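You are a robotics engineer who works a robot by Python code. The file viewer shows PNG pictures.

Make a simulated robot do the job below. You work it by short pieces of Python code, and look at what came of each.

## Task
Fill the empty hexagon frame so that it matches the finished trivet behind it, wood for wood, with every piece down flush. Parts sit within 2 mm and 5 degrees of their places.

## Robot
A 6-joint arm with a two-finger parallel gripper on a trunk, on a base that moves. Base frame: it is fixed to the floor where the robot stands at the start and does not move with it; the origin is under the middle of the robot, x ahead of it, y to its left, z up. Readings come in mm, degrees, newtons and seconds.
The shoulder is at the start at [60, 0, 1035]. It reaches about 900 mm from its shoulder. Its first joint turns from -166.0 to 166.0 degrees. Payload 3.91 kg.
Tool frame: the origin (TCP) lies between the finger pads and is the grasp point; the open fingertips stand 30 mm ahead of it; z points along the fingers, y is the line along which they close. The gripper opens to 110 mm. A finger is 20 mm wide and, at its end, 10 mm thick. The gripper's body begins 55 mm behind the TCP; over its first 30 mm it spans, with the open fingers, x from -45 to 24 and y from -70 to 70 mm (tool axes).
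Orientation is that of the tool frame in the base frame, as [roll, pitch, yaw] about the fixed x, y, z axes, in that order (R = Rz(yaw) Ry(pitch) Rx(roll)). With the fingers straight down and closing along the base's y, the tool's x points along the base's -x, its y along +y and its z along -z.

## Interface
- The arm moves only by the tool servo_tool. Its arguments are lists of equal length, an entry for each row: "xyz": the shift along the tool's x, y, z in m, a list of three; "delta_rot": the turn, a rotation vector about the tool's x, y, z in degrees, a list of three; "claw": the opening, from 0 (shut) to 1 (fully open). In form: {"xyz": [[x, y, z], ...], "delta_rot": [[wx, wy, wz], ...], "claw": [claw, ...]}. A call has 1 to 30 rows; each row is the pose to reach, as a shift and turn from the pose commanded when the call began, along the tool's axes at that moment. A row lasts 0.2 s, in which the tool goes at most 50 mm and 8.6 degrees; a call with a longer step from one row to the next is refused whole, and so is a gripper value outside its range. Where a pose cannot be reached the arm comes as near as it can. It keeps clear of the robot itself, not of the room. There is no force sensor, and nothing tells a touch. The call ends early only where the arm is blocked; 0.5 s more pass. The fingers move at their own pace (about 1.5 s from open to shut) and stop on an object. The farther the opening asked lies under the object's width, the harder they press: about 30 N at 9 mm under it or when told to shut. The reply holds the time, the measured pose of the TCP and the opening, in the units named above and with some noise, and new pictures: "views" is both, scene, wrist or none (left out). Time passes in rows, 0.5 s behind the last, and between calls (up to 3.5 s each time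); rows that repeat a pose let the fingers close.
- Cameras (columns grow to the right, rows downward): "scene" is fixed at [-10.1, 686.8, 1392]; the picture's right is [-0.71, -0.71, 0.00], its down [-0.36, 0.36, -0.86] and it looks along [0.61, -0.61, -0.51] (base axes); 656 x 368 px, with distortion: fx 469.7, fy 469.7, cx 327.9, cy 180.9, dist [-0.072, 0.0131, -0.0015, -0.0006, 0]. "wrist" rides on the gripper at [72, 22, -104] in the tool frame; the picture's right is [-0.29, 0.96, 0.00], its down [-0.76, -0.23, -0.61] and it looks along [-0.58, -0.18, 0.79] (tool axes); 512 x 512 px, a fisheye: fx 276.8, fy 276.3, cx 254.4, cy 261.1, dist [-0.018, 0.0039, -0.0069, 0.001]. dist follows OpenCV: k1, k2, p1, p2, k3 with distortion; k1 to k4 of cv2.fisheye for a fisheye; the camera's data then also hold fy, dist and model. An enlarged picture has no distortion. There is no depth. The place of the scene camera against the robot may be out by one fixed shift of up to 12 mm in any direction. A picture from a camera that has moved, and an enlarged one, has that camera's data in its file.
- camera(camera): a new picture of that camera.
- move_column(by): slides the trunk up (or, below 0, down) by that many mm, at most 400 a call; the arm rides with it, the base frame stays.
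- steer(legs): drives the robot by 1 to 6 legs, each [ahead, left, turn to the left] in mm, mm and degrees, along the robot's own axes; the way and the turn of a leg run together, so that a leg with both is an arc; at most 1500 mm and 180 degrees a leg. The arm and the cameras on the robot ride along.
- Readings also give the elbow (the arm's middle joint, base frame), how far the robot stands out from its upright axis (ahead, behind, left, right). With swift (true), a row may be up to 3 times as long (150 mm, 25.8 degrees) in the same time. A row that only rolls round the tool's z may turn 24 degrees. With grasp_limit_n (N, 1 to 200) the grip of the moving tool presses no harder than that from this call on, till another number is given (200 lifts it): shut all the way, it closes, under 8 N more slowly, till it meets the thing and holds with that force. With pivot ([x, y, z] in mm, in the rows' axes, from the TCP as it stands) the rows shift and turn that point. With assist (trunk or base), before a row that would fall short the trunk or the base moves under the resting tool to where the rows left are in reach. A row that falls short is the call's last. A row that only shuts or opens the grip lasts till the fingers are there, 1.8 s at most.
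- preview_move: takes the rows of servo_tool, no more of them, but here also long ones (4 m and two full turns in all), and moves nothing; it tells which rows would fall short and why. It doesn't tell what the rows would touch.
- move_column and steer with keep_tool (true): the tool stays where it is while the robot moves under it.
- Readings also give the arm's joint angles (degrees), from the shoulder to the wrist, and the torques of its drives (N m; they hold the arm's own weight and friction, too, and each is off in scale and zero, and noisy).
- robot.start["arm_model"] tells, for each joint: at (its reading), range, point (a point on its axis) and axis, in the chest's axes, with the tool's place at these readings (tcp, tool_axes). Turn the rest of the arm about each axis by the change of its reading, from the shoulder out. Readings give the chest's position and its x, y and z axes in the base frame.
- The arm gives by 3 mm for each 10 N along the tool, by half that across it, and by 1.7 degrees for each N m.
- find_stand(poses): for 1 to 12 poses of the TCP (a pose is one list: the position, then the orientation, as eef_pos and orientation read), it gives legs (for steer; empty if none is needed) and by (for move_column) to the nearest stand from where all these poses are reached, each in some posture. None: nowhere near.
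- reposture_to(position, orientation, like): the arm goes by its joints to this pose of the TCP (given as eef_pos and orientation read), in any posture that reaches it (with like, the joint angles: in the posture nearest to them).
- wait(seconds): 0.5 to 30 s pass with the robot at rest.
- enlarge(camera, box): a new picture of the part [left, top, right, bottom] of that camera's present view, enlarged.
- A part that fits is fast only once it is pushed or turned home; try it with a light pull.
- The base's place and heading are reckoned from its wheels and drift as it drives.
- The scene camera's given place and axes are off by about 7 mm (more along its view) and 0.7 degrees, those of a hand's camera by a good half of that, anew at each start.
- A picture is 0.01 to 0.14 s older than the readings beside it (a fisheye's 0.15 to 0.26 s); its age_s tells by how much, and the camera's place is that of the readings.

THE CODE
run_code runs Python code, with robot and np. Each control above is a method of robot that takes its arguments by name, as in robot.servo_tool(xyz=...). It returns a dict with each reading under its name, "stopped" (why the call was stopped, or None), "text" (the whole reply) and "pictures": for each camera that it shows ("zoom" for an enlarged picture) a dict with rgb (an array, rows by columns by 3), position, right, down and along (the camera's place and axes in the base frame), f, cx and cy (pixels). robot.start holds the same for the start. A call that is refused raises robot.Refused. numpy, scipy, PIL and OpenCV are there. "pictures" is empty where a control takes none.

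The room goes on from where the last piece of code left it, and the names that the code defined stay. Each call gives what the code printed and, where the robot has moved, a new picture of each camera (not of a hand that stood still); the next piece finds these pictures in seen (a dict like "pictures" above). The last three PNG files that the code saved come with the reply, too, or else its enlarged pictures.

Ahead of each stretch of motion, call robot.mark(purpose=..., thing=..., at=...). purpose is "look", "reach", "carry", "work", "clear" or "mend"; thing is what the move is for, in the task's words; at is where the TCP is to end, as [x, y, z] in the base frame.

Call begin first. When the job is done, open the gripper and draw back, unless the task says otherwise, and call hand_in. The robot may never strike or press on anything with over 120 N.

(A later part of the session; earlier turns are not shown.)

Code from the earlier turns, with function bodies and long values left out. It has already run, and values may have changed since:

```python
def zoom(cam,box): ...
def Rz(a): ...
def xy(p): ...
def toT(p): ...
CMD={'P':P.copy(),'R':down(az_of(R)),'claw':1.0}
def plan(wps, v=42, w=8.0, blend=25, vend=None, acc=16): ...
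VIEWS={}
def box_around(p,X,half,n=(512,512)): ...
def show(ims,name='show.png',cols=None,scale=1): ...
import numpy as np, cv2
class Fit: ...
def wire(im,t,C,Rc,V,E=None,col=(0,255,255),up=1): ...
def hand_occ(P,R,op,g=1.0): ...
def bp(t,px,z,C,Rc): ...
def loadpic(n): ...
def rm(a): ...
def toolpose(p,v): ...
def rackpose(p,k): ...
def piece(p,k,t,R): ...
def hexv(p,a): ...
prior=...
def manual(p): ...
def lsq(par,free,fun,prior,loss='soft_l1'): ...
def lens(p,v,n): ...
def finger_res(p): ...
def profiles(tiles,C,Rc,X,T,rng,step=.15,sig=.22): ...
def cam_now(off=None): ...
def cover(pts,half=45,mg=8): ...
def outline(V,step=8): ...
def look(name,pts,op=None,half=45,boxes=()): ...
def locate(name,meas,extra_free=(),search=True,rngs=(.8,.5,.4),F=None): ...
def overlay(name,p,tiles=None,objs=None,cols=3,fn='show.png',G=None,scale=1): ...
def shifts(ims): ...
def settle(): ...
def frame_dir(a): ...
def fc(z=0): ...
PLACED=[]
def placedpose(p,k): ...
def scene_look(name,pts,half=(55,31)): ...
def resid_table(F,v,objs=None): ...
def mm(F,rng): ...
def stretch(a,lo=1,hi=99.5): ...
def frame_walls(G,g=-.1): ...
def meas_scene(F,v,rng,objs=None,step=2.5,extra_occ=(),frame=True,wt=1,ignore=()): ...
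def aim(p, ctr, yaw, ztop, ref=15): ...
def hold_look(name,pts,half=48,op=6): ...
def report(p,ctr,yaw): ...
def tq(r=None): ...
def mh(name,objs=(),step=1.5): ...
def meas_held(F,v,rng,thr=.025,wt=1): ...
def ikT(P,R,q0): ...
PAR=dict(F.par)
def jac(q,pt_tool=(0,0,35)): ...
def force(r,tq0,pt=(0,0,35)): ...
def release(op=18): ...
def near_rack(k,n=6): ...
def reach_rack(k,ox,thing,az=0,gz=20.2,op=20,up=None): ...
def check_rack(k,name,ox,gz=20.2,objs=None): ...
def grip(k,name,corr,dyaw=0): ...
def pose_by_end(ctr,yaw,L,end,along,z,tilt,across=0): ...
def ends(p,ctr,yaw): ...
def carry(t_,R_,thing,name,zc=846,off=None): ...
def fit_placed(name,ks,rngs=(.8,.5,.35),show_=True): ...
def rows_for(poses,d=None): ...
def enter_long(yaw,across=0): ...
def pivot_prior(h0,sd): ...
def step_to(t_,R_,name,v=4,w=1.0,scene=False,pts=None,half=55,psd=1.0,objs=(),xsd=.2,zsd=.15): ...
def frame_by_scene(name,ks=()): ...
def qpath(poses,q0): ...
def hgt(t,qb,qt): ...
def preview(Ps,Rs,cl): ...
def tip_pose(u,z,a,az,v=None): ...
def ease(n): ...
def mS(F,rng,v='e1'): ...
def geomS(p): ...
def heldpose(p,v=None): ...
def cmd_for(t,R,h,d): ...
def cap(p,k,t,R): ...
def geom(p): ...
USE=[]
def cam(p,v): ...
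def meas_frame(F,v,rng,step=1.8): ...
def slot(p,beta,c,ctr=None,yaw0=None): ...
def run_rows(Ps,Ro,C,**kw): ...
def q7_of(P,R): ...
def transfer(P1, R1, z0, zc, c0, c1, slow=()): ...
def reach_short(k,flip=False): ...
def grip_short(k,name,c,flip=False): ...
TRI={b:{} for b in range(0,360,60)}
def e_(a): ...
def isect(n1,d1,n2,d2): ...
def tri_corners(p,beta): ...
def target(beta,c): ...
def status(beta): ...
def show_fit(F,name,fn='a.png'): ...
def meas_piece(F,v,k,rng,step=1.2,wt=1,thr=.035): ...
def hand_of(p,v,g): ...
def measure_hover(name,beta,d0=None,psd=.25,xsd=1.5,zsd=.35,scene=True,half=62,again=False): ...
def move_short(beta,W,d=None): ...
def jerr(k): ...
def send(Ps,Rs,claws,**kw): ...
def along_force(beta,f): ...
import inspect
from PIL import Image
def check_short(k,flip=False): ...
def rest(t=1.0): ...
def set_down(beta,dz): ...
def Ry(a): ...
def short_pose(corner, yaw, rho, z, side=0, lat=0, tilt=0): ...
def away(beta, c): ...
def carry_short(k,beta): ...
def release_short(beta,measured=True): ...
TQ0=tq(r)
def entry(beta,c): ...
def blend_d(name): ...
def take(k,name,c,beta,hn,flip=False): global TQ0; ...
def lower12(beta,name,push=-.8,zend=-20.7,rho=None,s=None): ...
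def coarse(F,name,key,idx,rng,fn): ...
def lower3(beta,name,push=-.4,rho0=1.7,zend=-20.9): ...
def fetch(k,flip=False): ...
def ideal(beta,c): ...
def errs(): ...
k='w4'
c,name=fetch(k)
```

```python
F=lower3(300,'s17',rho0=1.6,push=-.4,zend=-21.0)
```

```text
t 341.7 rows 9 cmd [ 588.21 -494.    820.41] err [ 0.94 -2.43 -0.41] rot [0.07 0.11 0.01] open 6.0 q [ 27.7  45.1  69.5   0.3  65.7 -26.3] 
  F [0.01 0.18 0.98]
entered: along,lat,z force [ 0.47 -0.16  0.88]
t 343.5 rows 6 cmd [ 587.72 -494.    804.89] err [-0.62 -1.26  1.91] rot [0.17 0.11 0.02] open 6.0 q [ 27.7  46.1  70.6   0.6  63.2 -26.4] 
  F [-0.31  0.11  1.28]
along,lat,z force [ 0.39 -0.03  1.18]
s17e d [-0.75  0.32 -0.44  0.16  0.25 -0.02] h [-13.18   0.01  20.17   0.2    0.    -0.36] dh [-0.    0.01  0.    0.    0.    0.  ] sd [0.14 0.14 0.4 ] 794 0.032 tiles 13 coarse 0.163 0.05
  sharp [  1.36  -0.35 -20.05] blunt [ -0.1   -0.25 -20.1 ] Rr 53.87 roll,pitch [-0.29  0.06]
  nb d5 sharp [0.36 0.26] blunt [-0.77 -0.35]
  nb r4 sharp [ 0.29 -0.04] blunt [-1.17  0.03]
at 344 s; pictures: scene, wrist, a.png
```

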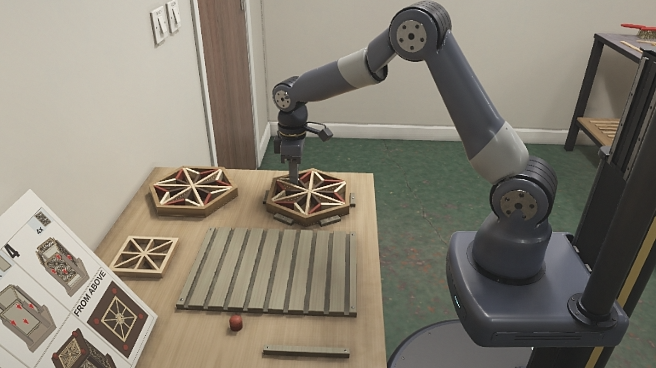

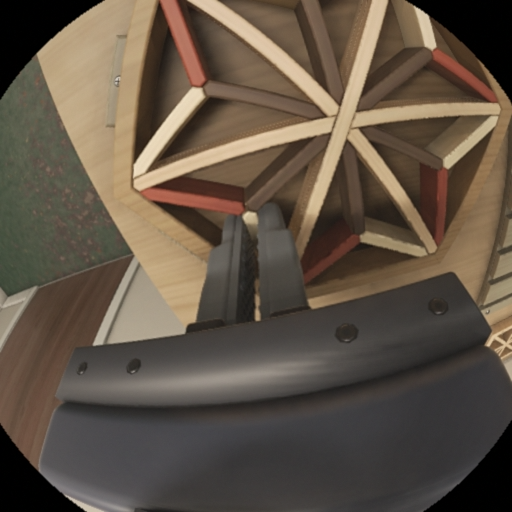

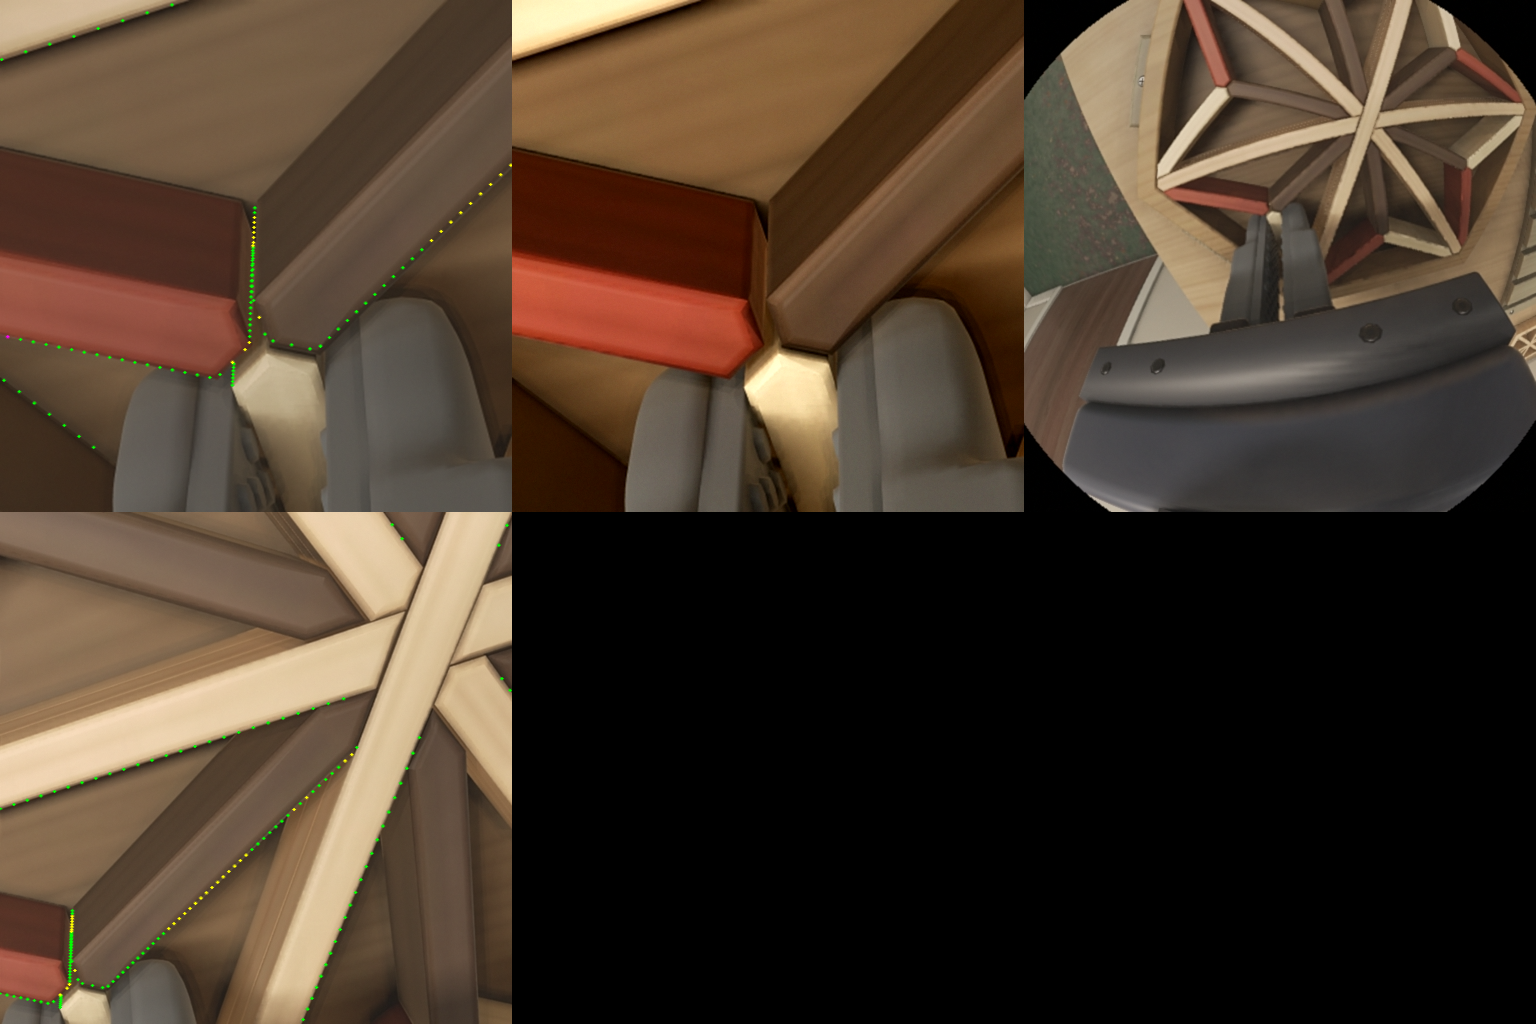

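```python
P=CMD['P']+[0,0,-.9];r=send([P,P],[CMD['R']]*2,[0,0],views='none');print(force(r,TQ0))
release_short(300)
P0,R0=CMD['P'].copy(),CMD['R'].copy();Pe=P0+[10,15,115]
robot.mark(purpose='clear',thing='finished hexagon frame',at=[float(a) for a in xy(Pe)])
pre=[P0+[0,0,z] for z in(3,9)];CMD['P']=pre[-1]
Ps,Ro,C=plan([(P0+[0,0,36],R0,10.2/110),(Pe,R0,1.)],v=[18,26],blend=12,acc=14);CMD['P']=P0
C=[10.2/110 if p[2]<P0[2]+42 else 1. for p in Ps]
r=run_rows(pre+Ps,[R0]*(2+len(Ro)),[10.2/110]*2+C);r=rest(1.0);print(r['opening'])
z=zoom('scene',[140,158,365,232]);Image.fromarray(z['rgb']).save('a.png')
T=scene_look('fin',[fc(785)]);Image.fromarray(T['tiles'][0]['rgb']).resize((1312,746),Image.LANCZOS).save('b.png')
```

```text
t 344.6 rows 2 cmd [ 587.72 -494.    803.99] err [-1.16 -1.72  0.71] rot [0.17 0.11 0.02] open 6.0 q [ 27.7  46.2  70.7   0.6  63.1 -26.5] 
[-0.6   0.35  2.5 ]
t 345.4 rows 1 cmd [ 587.72 -494.    803.99] err [-0.79 -2.05  0.21] rot [0.17 0.11 0.02] open 9.6 q [ 27.8  46.3  70.6   0.6  63.1 -26.5] 
  F after [-0.39 -0.08  0.96]
t 347.5 rows 8 cmd [ 597.72 -479.    918.99] err [ 1.61 -0.9  -0.99] rot [-0.03  0.11  0.02] open 109.7 q [ 25.7  39.3  61.2   0.3  79.3 -24.2] 
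109.8
at 348 s; pictures: scene, wrist, a.png, b.png
```

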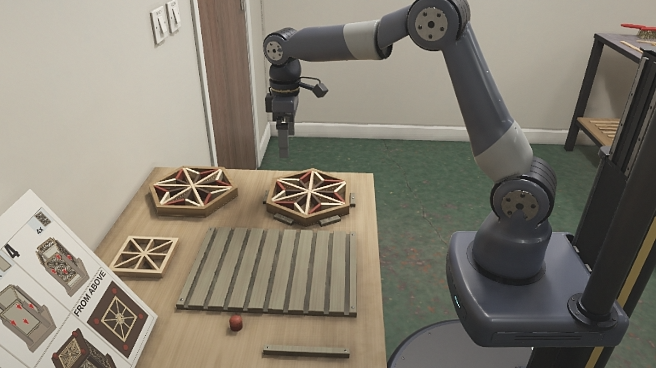

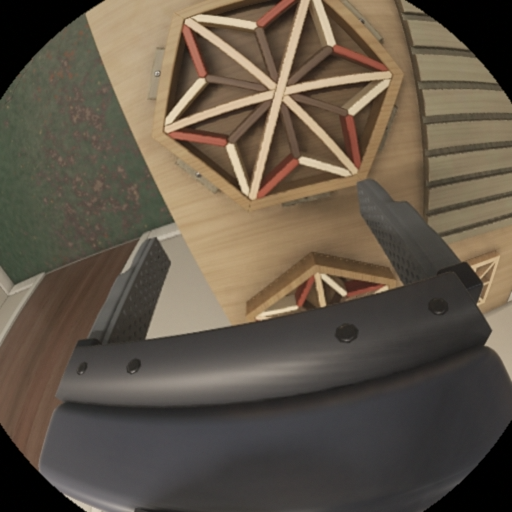

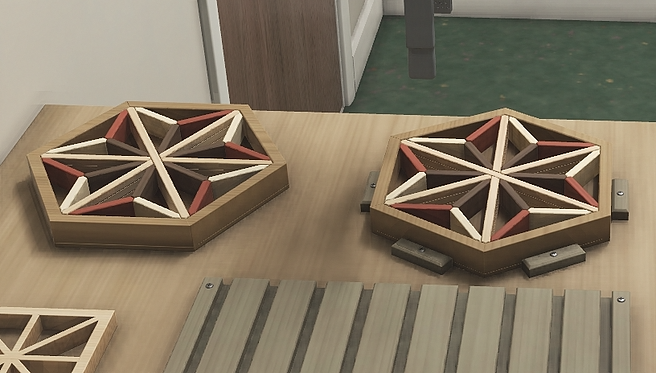

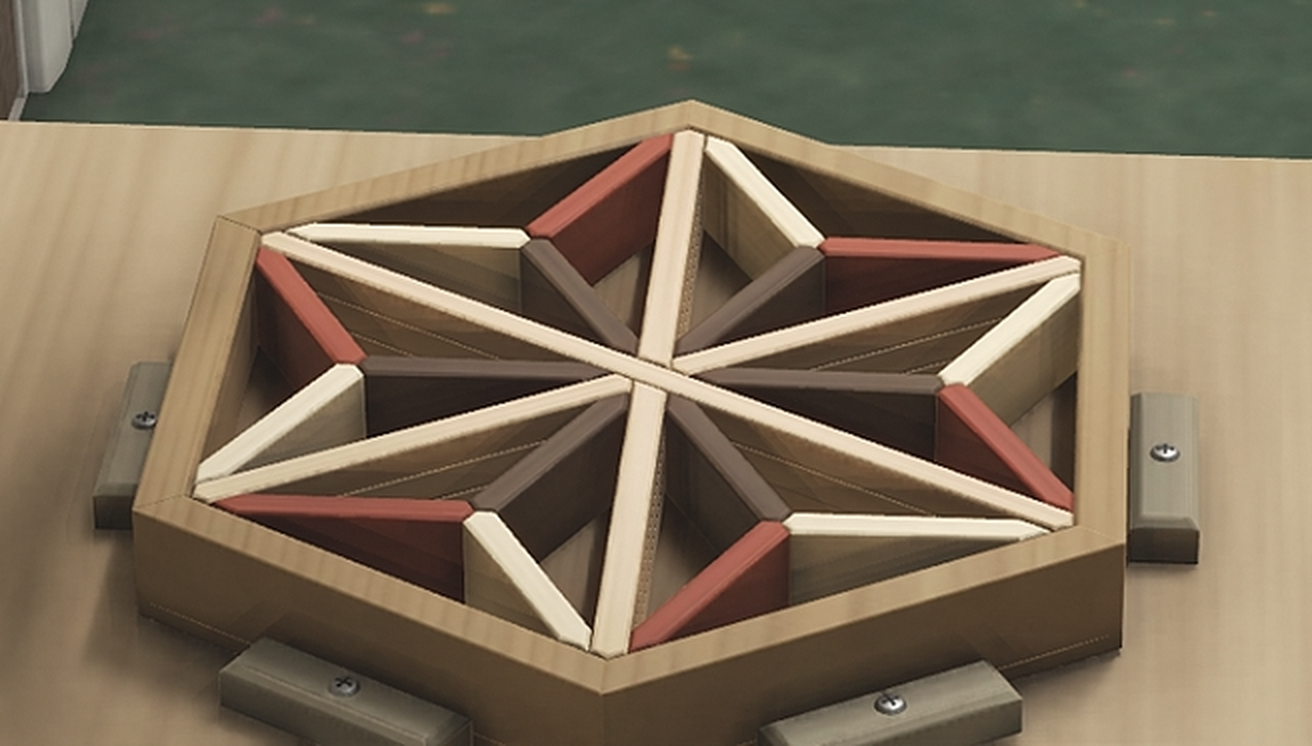

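```python
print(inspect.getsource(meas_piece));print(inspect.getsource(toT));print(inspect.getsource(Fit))
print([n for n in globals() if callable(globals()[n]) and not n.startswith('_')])
z=zoom('scene',[140,160,250,222]);Image.fromarray(z['rgb']).resize((1312,746),Image.LANCZOS).save('a.png')
z=zoom('wrist',[150,0,410,215]);Image.fromarray(z['rgb']).resize((1024,1024*z['rgb'].shape[0]//z['rgb'].shape[1]),Image.LANCZOS).save('b.png')
```

```text
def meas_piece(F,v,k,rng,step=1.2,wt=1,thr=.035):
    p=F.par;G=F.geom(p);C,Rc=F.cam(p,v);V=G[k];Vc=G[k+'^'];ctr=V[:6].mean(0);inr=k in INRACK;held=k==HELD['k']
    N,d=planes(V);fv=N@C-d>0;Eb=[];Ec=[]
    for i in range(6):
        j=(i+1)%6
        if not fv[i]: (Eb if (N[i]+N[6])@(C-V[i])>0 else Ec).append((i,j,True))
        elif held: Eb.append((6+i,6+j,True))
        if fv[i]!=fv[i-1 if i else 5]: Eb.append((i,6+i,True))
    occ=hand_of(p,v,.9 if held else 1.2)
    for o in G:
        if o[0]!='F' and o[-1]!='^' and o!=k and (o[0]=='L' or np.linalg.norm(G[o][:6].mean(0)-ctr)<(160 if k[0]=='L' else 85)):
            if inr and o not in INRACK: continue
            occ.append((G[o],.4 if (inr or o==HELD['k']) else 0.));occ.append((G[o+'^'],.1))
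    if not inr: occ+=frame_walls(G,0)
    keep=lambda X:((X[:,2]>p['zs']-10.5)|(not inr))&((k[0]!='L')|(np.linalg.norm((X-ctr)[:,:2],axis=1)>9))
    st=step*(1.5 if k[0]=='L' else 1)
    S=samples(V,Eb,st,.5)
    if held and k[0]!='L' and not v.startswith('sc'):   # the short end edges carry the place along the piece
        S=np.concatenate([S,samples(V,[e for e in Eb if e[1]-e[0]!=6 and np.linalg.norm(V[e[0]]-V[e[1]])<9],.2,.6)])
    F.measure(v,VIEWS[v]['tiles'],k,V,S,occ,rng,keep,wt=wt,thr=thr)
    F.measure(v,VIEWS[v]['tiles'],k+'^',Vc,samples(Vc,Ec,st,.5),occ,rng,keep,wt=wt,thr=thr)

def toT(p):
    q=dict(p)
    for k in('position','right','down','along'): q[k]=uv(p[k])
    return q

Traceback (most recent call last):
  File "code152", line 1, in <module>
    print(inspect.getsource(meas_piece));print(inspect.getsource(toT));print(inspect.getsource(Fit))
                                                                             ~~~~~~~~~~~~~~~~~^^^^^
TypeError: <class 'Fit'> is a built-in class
at 348 s; pictures: none, as the robot has not moved
```

```python
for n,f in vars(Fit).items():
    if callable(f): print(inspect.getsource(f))
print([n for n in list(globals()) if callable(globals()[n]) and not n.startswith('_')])
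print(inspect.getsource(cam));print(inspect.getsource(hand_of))
z=zoom('scene',[140,160,250,222]);Image.fromarray(z['rgb']).resize((1312,746),Image.LANCZOS).save('a.png')
z=zoom('wrist',[150,0,410,215]);Image.fromarray(z['rgb']).resize((1024,1024*z['rgb'].shape[0]//z['rgb'].shape[1]),Image.LANCZOS).save('b.png')
```

```text
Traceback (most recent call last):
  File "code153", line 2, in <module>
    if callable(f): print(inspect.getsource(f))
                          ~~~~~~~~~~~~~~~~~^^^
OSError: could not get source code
at 348 s; pictures: none, as the robot has not moved
```

```python
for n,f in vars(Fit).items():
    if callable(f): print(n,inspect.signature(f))
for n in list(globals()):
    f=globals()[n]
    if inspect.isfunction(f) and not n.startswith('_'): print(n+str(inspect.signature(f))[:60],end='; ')
z=zoom('scene',[140,160,250,222]);Image.fromarray(z['rgb']).resize((1312,746),Image.LANCZOS).save('a.png')
z=zoom('wrist',[150,0,410,215]);Image.fromarray(z['rgb']).resize((1024,1024*z['rgb'].shape[0]//z['rgb'].shape[1]),Image.LANCZOS).save('b.png')
```

```text
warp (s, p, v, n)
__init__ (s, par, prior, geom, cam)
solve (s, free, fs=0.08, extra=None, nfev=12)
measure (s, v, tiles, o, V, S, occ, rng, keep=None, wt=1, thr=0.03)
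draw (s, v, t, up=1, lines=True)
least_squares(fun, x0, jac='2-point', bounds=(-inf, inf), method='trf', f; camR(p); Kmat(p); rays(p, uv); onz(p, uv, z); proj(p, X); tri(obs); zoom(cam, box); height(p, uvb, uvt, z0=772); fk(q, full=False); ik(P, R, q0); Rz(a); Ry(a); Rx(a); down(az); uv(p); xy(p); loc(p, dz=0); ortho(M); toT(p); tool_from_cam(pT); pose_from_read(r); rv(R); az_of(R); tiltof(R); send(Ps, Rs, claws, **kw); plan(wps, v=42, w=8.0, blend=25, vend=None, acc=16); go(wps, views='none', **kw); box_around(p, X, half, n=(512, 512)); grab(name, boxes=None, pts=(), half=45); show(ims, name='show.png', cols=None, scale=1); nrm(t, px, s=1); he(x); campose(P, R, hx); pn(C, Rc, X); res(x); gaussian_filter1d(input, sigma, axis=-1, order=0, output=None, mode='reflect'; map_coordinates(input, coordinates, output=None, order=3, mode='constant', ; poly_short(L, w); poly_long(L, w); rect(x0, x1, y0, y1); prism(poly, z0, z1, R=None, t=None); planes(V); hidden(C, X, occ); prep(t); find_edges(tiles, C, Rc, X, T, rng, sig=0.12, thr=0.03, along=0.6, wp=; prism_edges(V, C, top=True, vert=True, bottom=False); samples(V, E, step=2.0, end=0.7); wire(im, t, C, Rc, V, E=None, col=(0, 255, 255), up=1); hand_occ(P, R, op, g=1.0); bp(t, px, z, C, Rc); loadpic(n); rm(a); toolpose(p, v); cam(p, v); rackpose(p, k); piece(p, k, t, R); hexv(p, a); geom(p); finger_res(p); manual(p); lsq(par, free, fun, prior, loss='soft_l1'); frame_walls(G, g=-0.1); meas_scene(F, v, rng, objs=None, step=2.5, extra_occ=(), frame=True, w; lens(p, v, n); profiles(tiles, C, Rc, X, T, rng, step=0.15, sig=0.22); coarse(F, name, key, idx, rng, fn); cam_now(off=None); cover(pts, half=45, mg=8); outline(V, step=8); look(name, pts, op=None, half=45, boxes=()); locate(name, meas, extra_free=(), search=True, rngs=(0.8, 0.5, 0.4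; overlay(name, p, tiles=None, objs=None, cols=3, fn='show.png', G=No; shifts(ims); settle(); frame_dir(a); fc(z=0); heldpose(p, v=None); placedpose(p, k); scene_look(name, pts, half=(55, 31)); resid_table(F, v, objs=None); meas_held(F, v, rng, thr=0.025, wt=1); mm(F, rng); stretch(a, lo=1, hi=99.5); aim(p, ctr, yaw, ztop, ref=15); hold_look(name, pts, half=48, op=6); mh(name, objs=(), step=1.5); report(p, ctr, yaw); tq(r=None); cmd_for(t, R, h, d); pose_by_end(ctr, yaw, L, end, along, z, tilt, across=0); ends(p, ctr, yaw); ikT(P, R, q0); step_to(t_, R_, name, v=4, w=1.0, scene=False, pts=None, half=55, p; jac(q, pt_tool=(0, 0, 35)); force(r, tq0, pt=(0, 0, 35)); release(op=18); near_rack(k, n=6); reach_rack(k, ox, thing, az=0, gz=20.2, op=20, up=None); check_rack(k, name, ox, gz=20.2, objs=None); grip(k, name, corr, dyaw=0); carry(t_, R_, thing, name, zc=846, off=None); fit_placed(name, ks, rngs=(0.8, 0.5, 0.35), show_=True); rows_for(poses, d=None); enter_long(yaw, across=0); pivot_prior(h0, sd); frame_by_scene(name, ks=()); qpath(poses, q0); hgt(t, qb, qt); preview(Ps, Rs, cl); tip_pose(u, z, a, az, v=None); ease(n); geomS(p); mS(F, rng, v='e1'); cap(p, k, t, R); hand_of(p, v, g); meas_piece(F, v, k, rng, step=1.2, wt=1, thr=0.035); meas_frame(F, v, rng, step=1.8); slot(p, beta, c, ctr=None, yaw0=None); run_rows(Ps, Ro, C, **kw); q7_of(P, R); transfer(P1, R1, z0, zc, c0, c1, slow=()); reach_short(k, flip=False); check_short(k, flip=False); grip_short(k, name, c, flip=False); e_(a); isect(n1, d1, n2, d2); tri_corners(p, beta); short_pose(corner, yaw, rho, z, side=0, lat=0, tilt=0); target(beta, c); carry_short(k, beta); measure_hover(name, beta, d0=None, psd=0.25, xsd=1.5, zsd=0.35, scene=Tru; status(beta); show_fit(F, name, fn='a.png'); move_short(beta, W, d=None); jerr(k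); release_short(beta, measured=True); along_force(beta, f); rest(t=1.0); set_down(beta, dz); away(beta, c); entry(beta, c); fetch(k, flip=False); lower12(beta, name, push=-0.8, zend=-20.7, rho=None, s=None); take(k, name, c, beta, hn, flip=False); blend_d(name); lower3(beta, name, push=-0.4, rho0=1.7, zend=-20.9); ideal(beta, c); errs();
at 348 s; pictures: a.png, b.png
```

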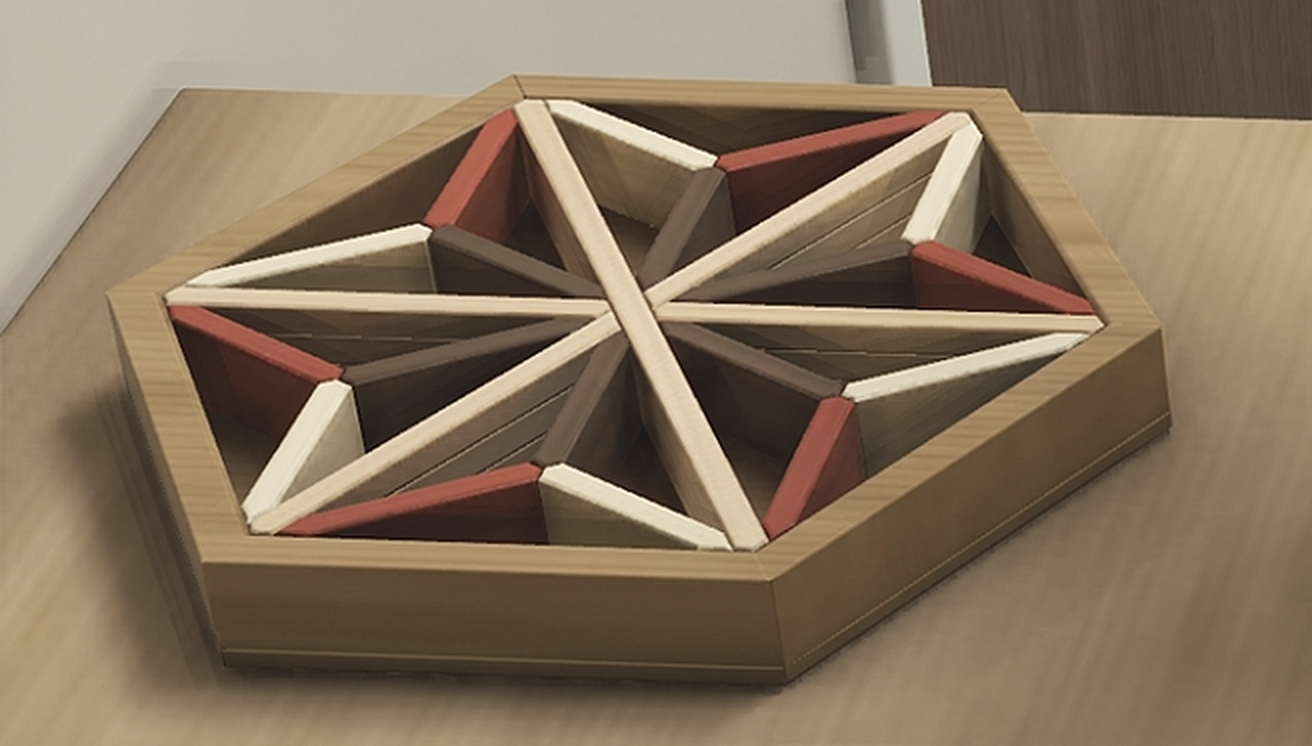

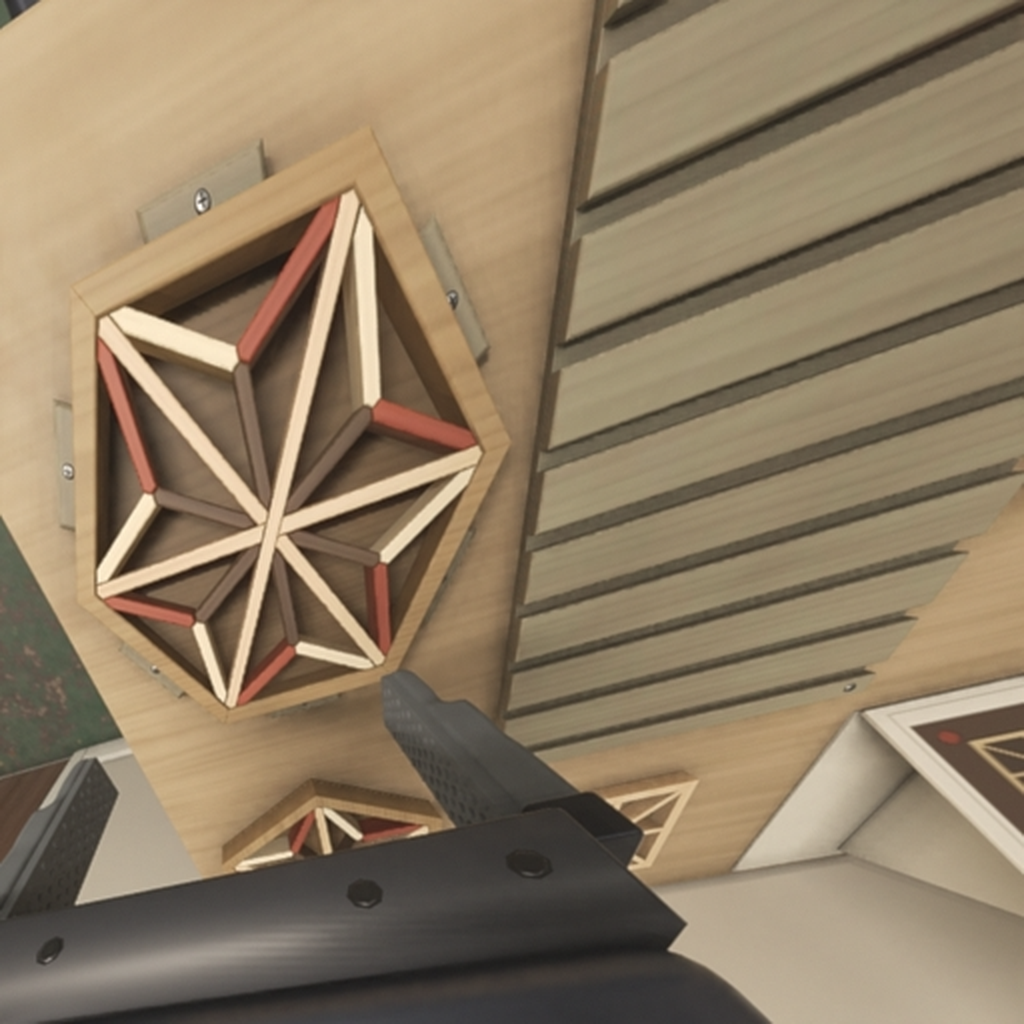

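```python
name='fw';USE[:]=['none'];longs=['L0','L1','L2'];shorts=[o for o in PLACED if o[0]!='L']
G=geom(PAR);pts=np.concatenate([outline(G[o],10) for o in['Fi','Fo']+longs+shorts])
V=look(name,pts,op=110,half=42);print(len(V['tiles']))
PAR['d_'+name]=np.array([0,0,-1.5,0,0,0.]);prior['d_'+name]=(PAR['d_'+name].copy(),np.array([1.5,1.5,1,.2,.2,.3]))
sn='sc_fw';scene_look(sn,[fc(780)]);VIEWS[sn]['hand']=(CMD['P'].copy(),CMD['R'].copy(),110)
for b in TRI:
    for c_,o in TRI[b].items():
        m,y,_=ideal(b,c_);prior['p_'+o]=(np.r_[m[:2],y,-.75,0,0],np.array([1,1,1.5,1,.3,.3]));PAR['p_'+o]=.5*(PAR['p_'+o]+np.r_[m[:2],PAR['p_'+o][2],-.75,0,0])
        prior['p_'+o][0][2]=PAR['p_'+o][2]
for o in longs: prior['p_'+o]=(np.r_[PAR['p_'+o][:3],-.75,0,0],np.array([.5,.5,.3,1,.2,.2]))
F=Fit(dict(PAR),prior,geom,cam)
ms=lambda v,rng:(meas_frame(F,v,rng),[meas_piece(F,v,o,rng) for o in longs])
cs=coarse(F,name,'d_'+name,(0,1,2,5),[(2.8,15),(2.8,15),(2.4,9),(.5,3)],lambda:ms(name,1));print(cs)
for rng in(1.,.6): F.M=[];ms(name,rng);F.solve(['d_'+name],fs=rng/6,nfev=6)
F.par['fs_'+sn]=np.zeros(3);prior['fs_'+sn]=(np.zeros(3),np.array([.6,.6,.4]))
for rng in(1.3,.8): F.M=[];ms(sn,rng);F.solve(['fs_'+sn],fs=.2,nfev=3)
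print(F.par['d_'+name],F.par['fs_'+sn])
fr=['p_'+o for o in longs+shorts]
for rng in(.9,.5):
    F.M=[]
    for o in longs+shorts: meas_piece(F,name,o,rng,step=1.8);meas_piece(F,sn,o,rng*1.5,step=1.8,wt=.6)
    q=F.solve(fr,fs=rng/6,nfev=4)
print(q[0],q[1])
for b in TRI:
    for c_,o in TRI[b].items():
        m,y,_=ideal(b,c_);p=F.par['p_'+o];print(b,o,np.round((Rz(-y)@np.r_[p[:2]-m[:2],0])[:2],2),'yaw %.2f'%((p[2]-y+180)%360-180),'top over rim %.2f +- %.2f'%(p[3]+.75,F.sd['p_'+o][3]))
for o in longs: p=F.par['p_'+o];print(o,np.round(p[:3]-[*PAR['fr'][:2],0],2),'top over rim %.2f'%(p[3]+.75))
Image.fromarray(F.draw(sn,VIEWS[sn]['tiles'][0],2)).save('a.png')
```

```text
15
(array([0., 0., 0., 0.]), np.float64(0.19131744889856356), np.float64(0.05504181921548608))
[ 0.81 -0.08 -1.55  0.04  0.32 -0.01] [ 0.48 -0.04 -0.01]
1797 0.047510438718346
0 r0 [ 0.39 -0.26] yaw -0.15 top over rim 0.11 +- 0.18
0 d0 [ 0.58 -0.01] yaw 0.61 top over rim -0.04 +- 0.17
0 w0 [-0.44 -0.16] yaw 0.33 top over rim 0.48 +- 0.20
60 w5 [0.27 0.25] yaw 0.13 top over rim 0.14 +- 0.15
60 d1 [0.52 0.06] yaw -0.10 top over rim 0.09 +- 0.21
60 r1 [ 0.2  -0.07] yaw 0.16 top over rim 0.08 +- 0.13
120 d2 [ 0.18 -0.05] yaw 0.06 top over rim -0.17 +- 0.21
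120 w1 [0.36 0.42] yaw 0.22 top over rim 0.15 +- 0.12
120 r2 [-0.22  0.13] yaw 0.05 top over rim 0.18 +- 0.17
180 r5 [-0.17  0.06] yaw 0.00 top over rim 0.08 +- 0.24
180 w2 [0.64 0.32] yaw -0.56 top over rim 0.24 +- 0.17
180 d3 [ 0.4  -0.15] yaw -0.54 top over rim -0.10 +- 0.15
240 w3 [0.67 0.46] yaw -0.20 top over rim 0.10 +- 0.26
240 r3 [-0.45  0.07] yaw -1.00 top over rim 0.05 +- 0.18
240 d4 [ 0.48 -0.67] yaw -0.35 top over rim 0.00 +- 0.23
300 d5 [-0.33  0.  ] yaw 0.24 top over rim -0.01 +- 0.23
300 r4 [-0.51  0.29] yaw -0.24 top over rim 0.11 +- 0.26
300 w4 [ 0.53 -0.38] yaw 0.07 top over rim 0.10 +- 0.17
L0 [-0.28  0.24 29.77] top over rim 0.10
L1 [ -0.11   0.32 149.97] top over rim 0.08
L2 [-0.22  0.08 89.63] top over rim 0.14
at 348 s; pictures: a.png
```

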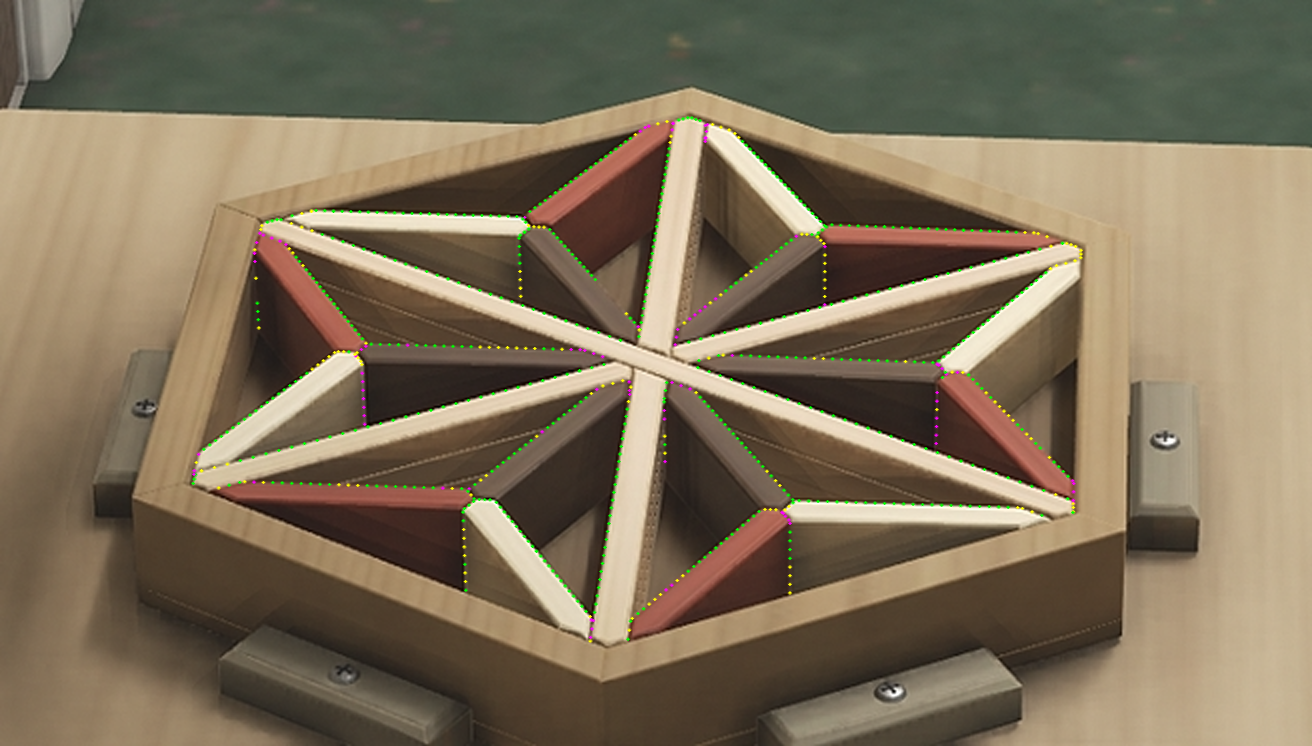

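```python
for a in fr+['d_fw','fs_sc_fw']: PAR[a]=F.par[a].copy()
W=cam_now(PAR['d_fw']);t,R=placedpose(PAR,'w0');ims=[]
for e in(-1,1): ims.append(zoom('wrist',box_around(W,t+R@[e*24,0,0],30))['rgb'])
T=scene_look('w0z',[t],half=(24,13.5));ims.append(cv2.resize(T['tiles'][0]['rgb'][:,140:516],(512,512)))
show(ims,'a.png');print(np.round(PAR['p_w0'],2))
```

```text
[ 617.72 -418.39 -119.86   -0.27    0.12    0.03]
at 348 s; pictures: a.png
```

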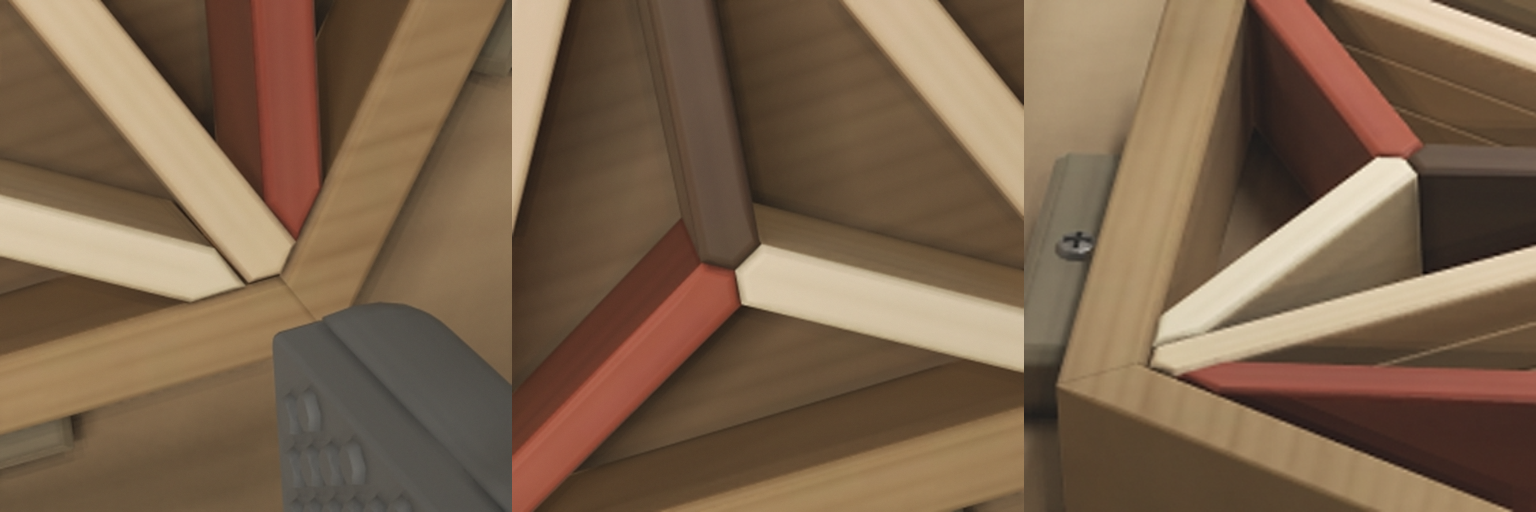

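Request:
hand_in()

```text
Handed in.
```

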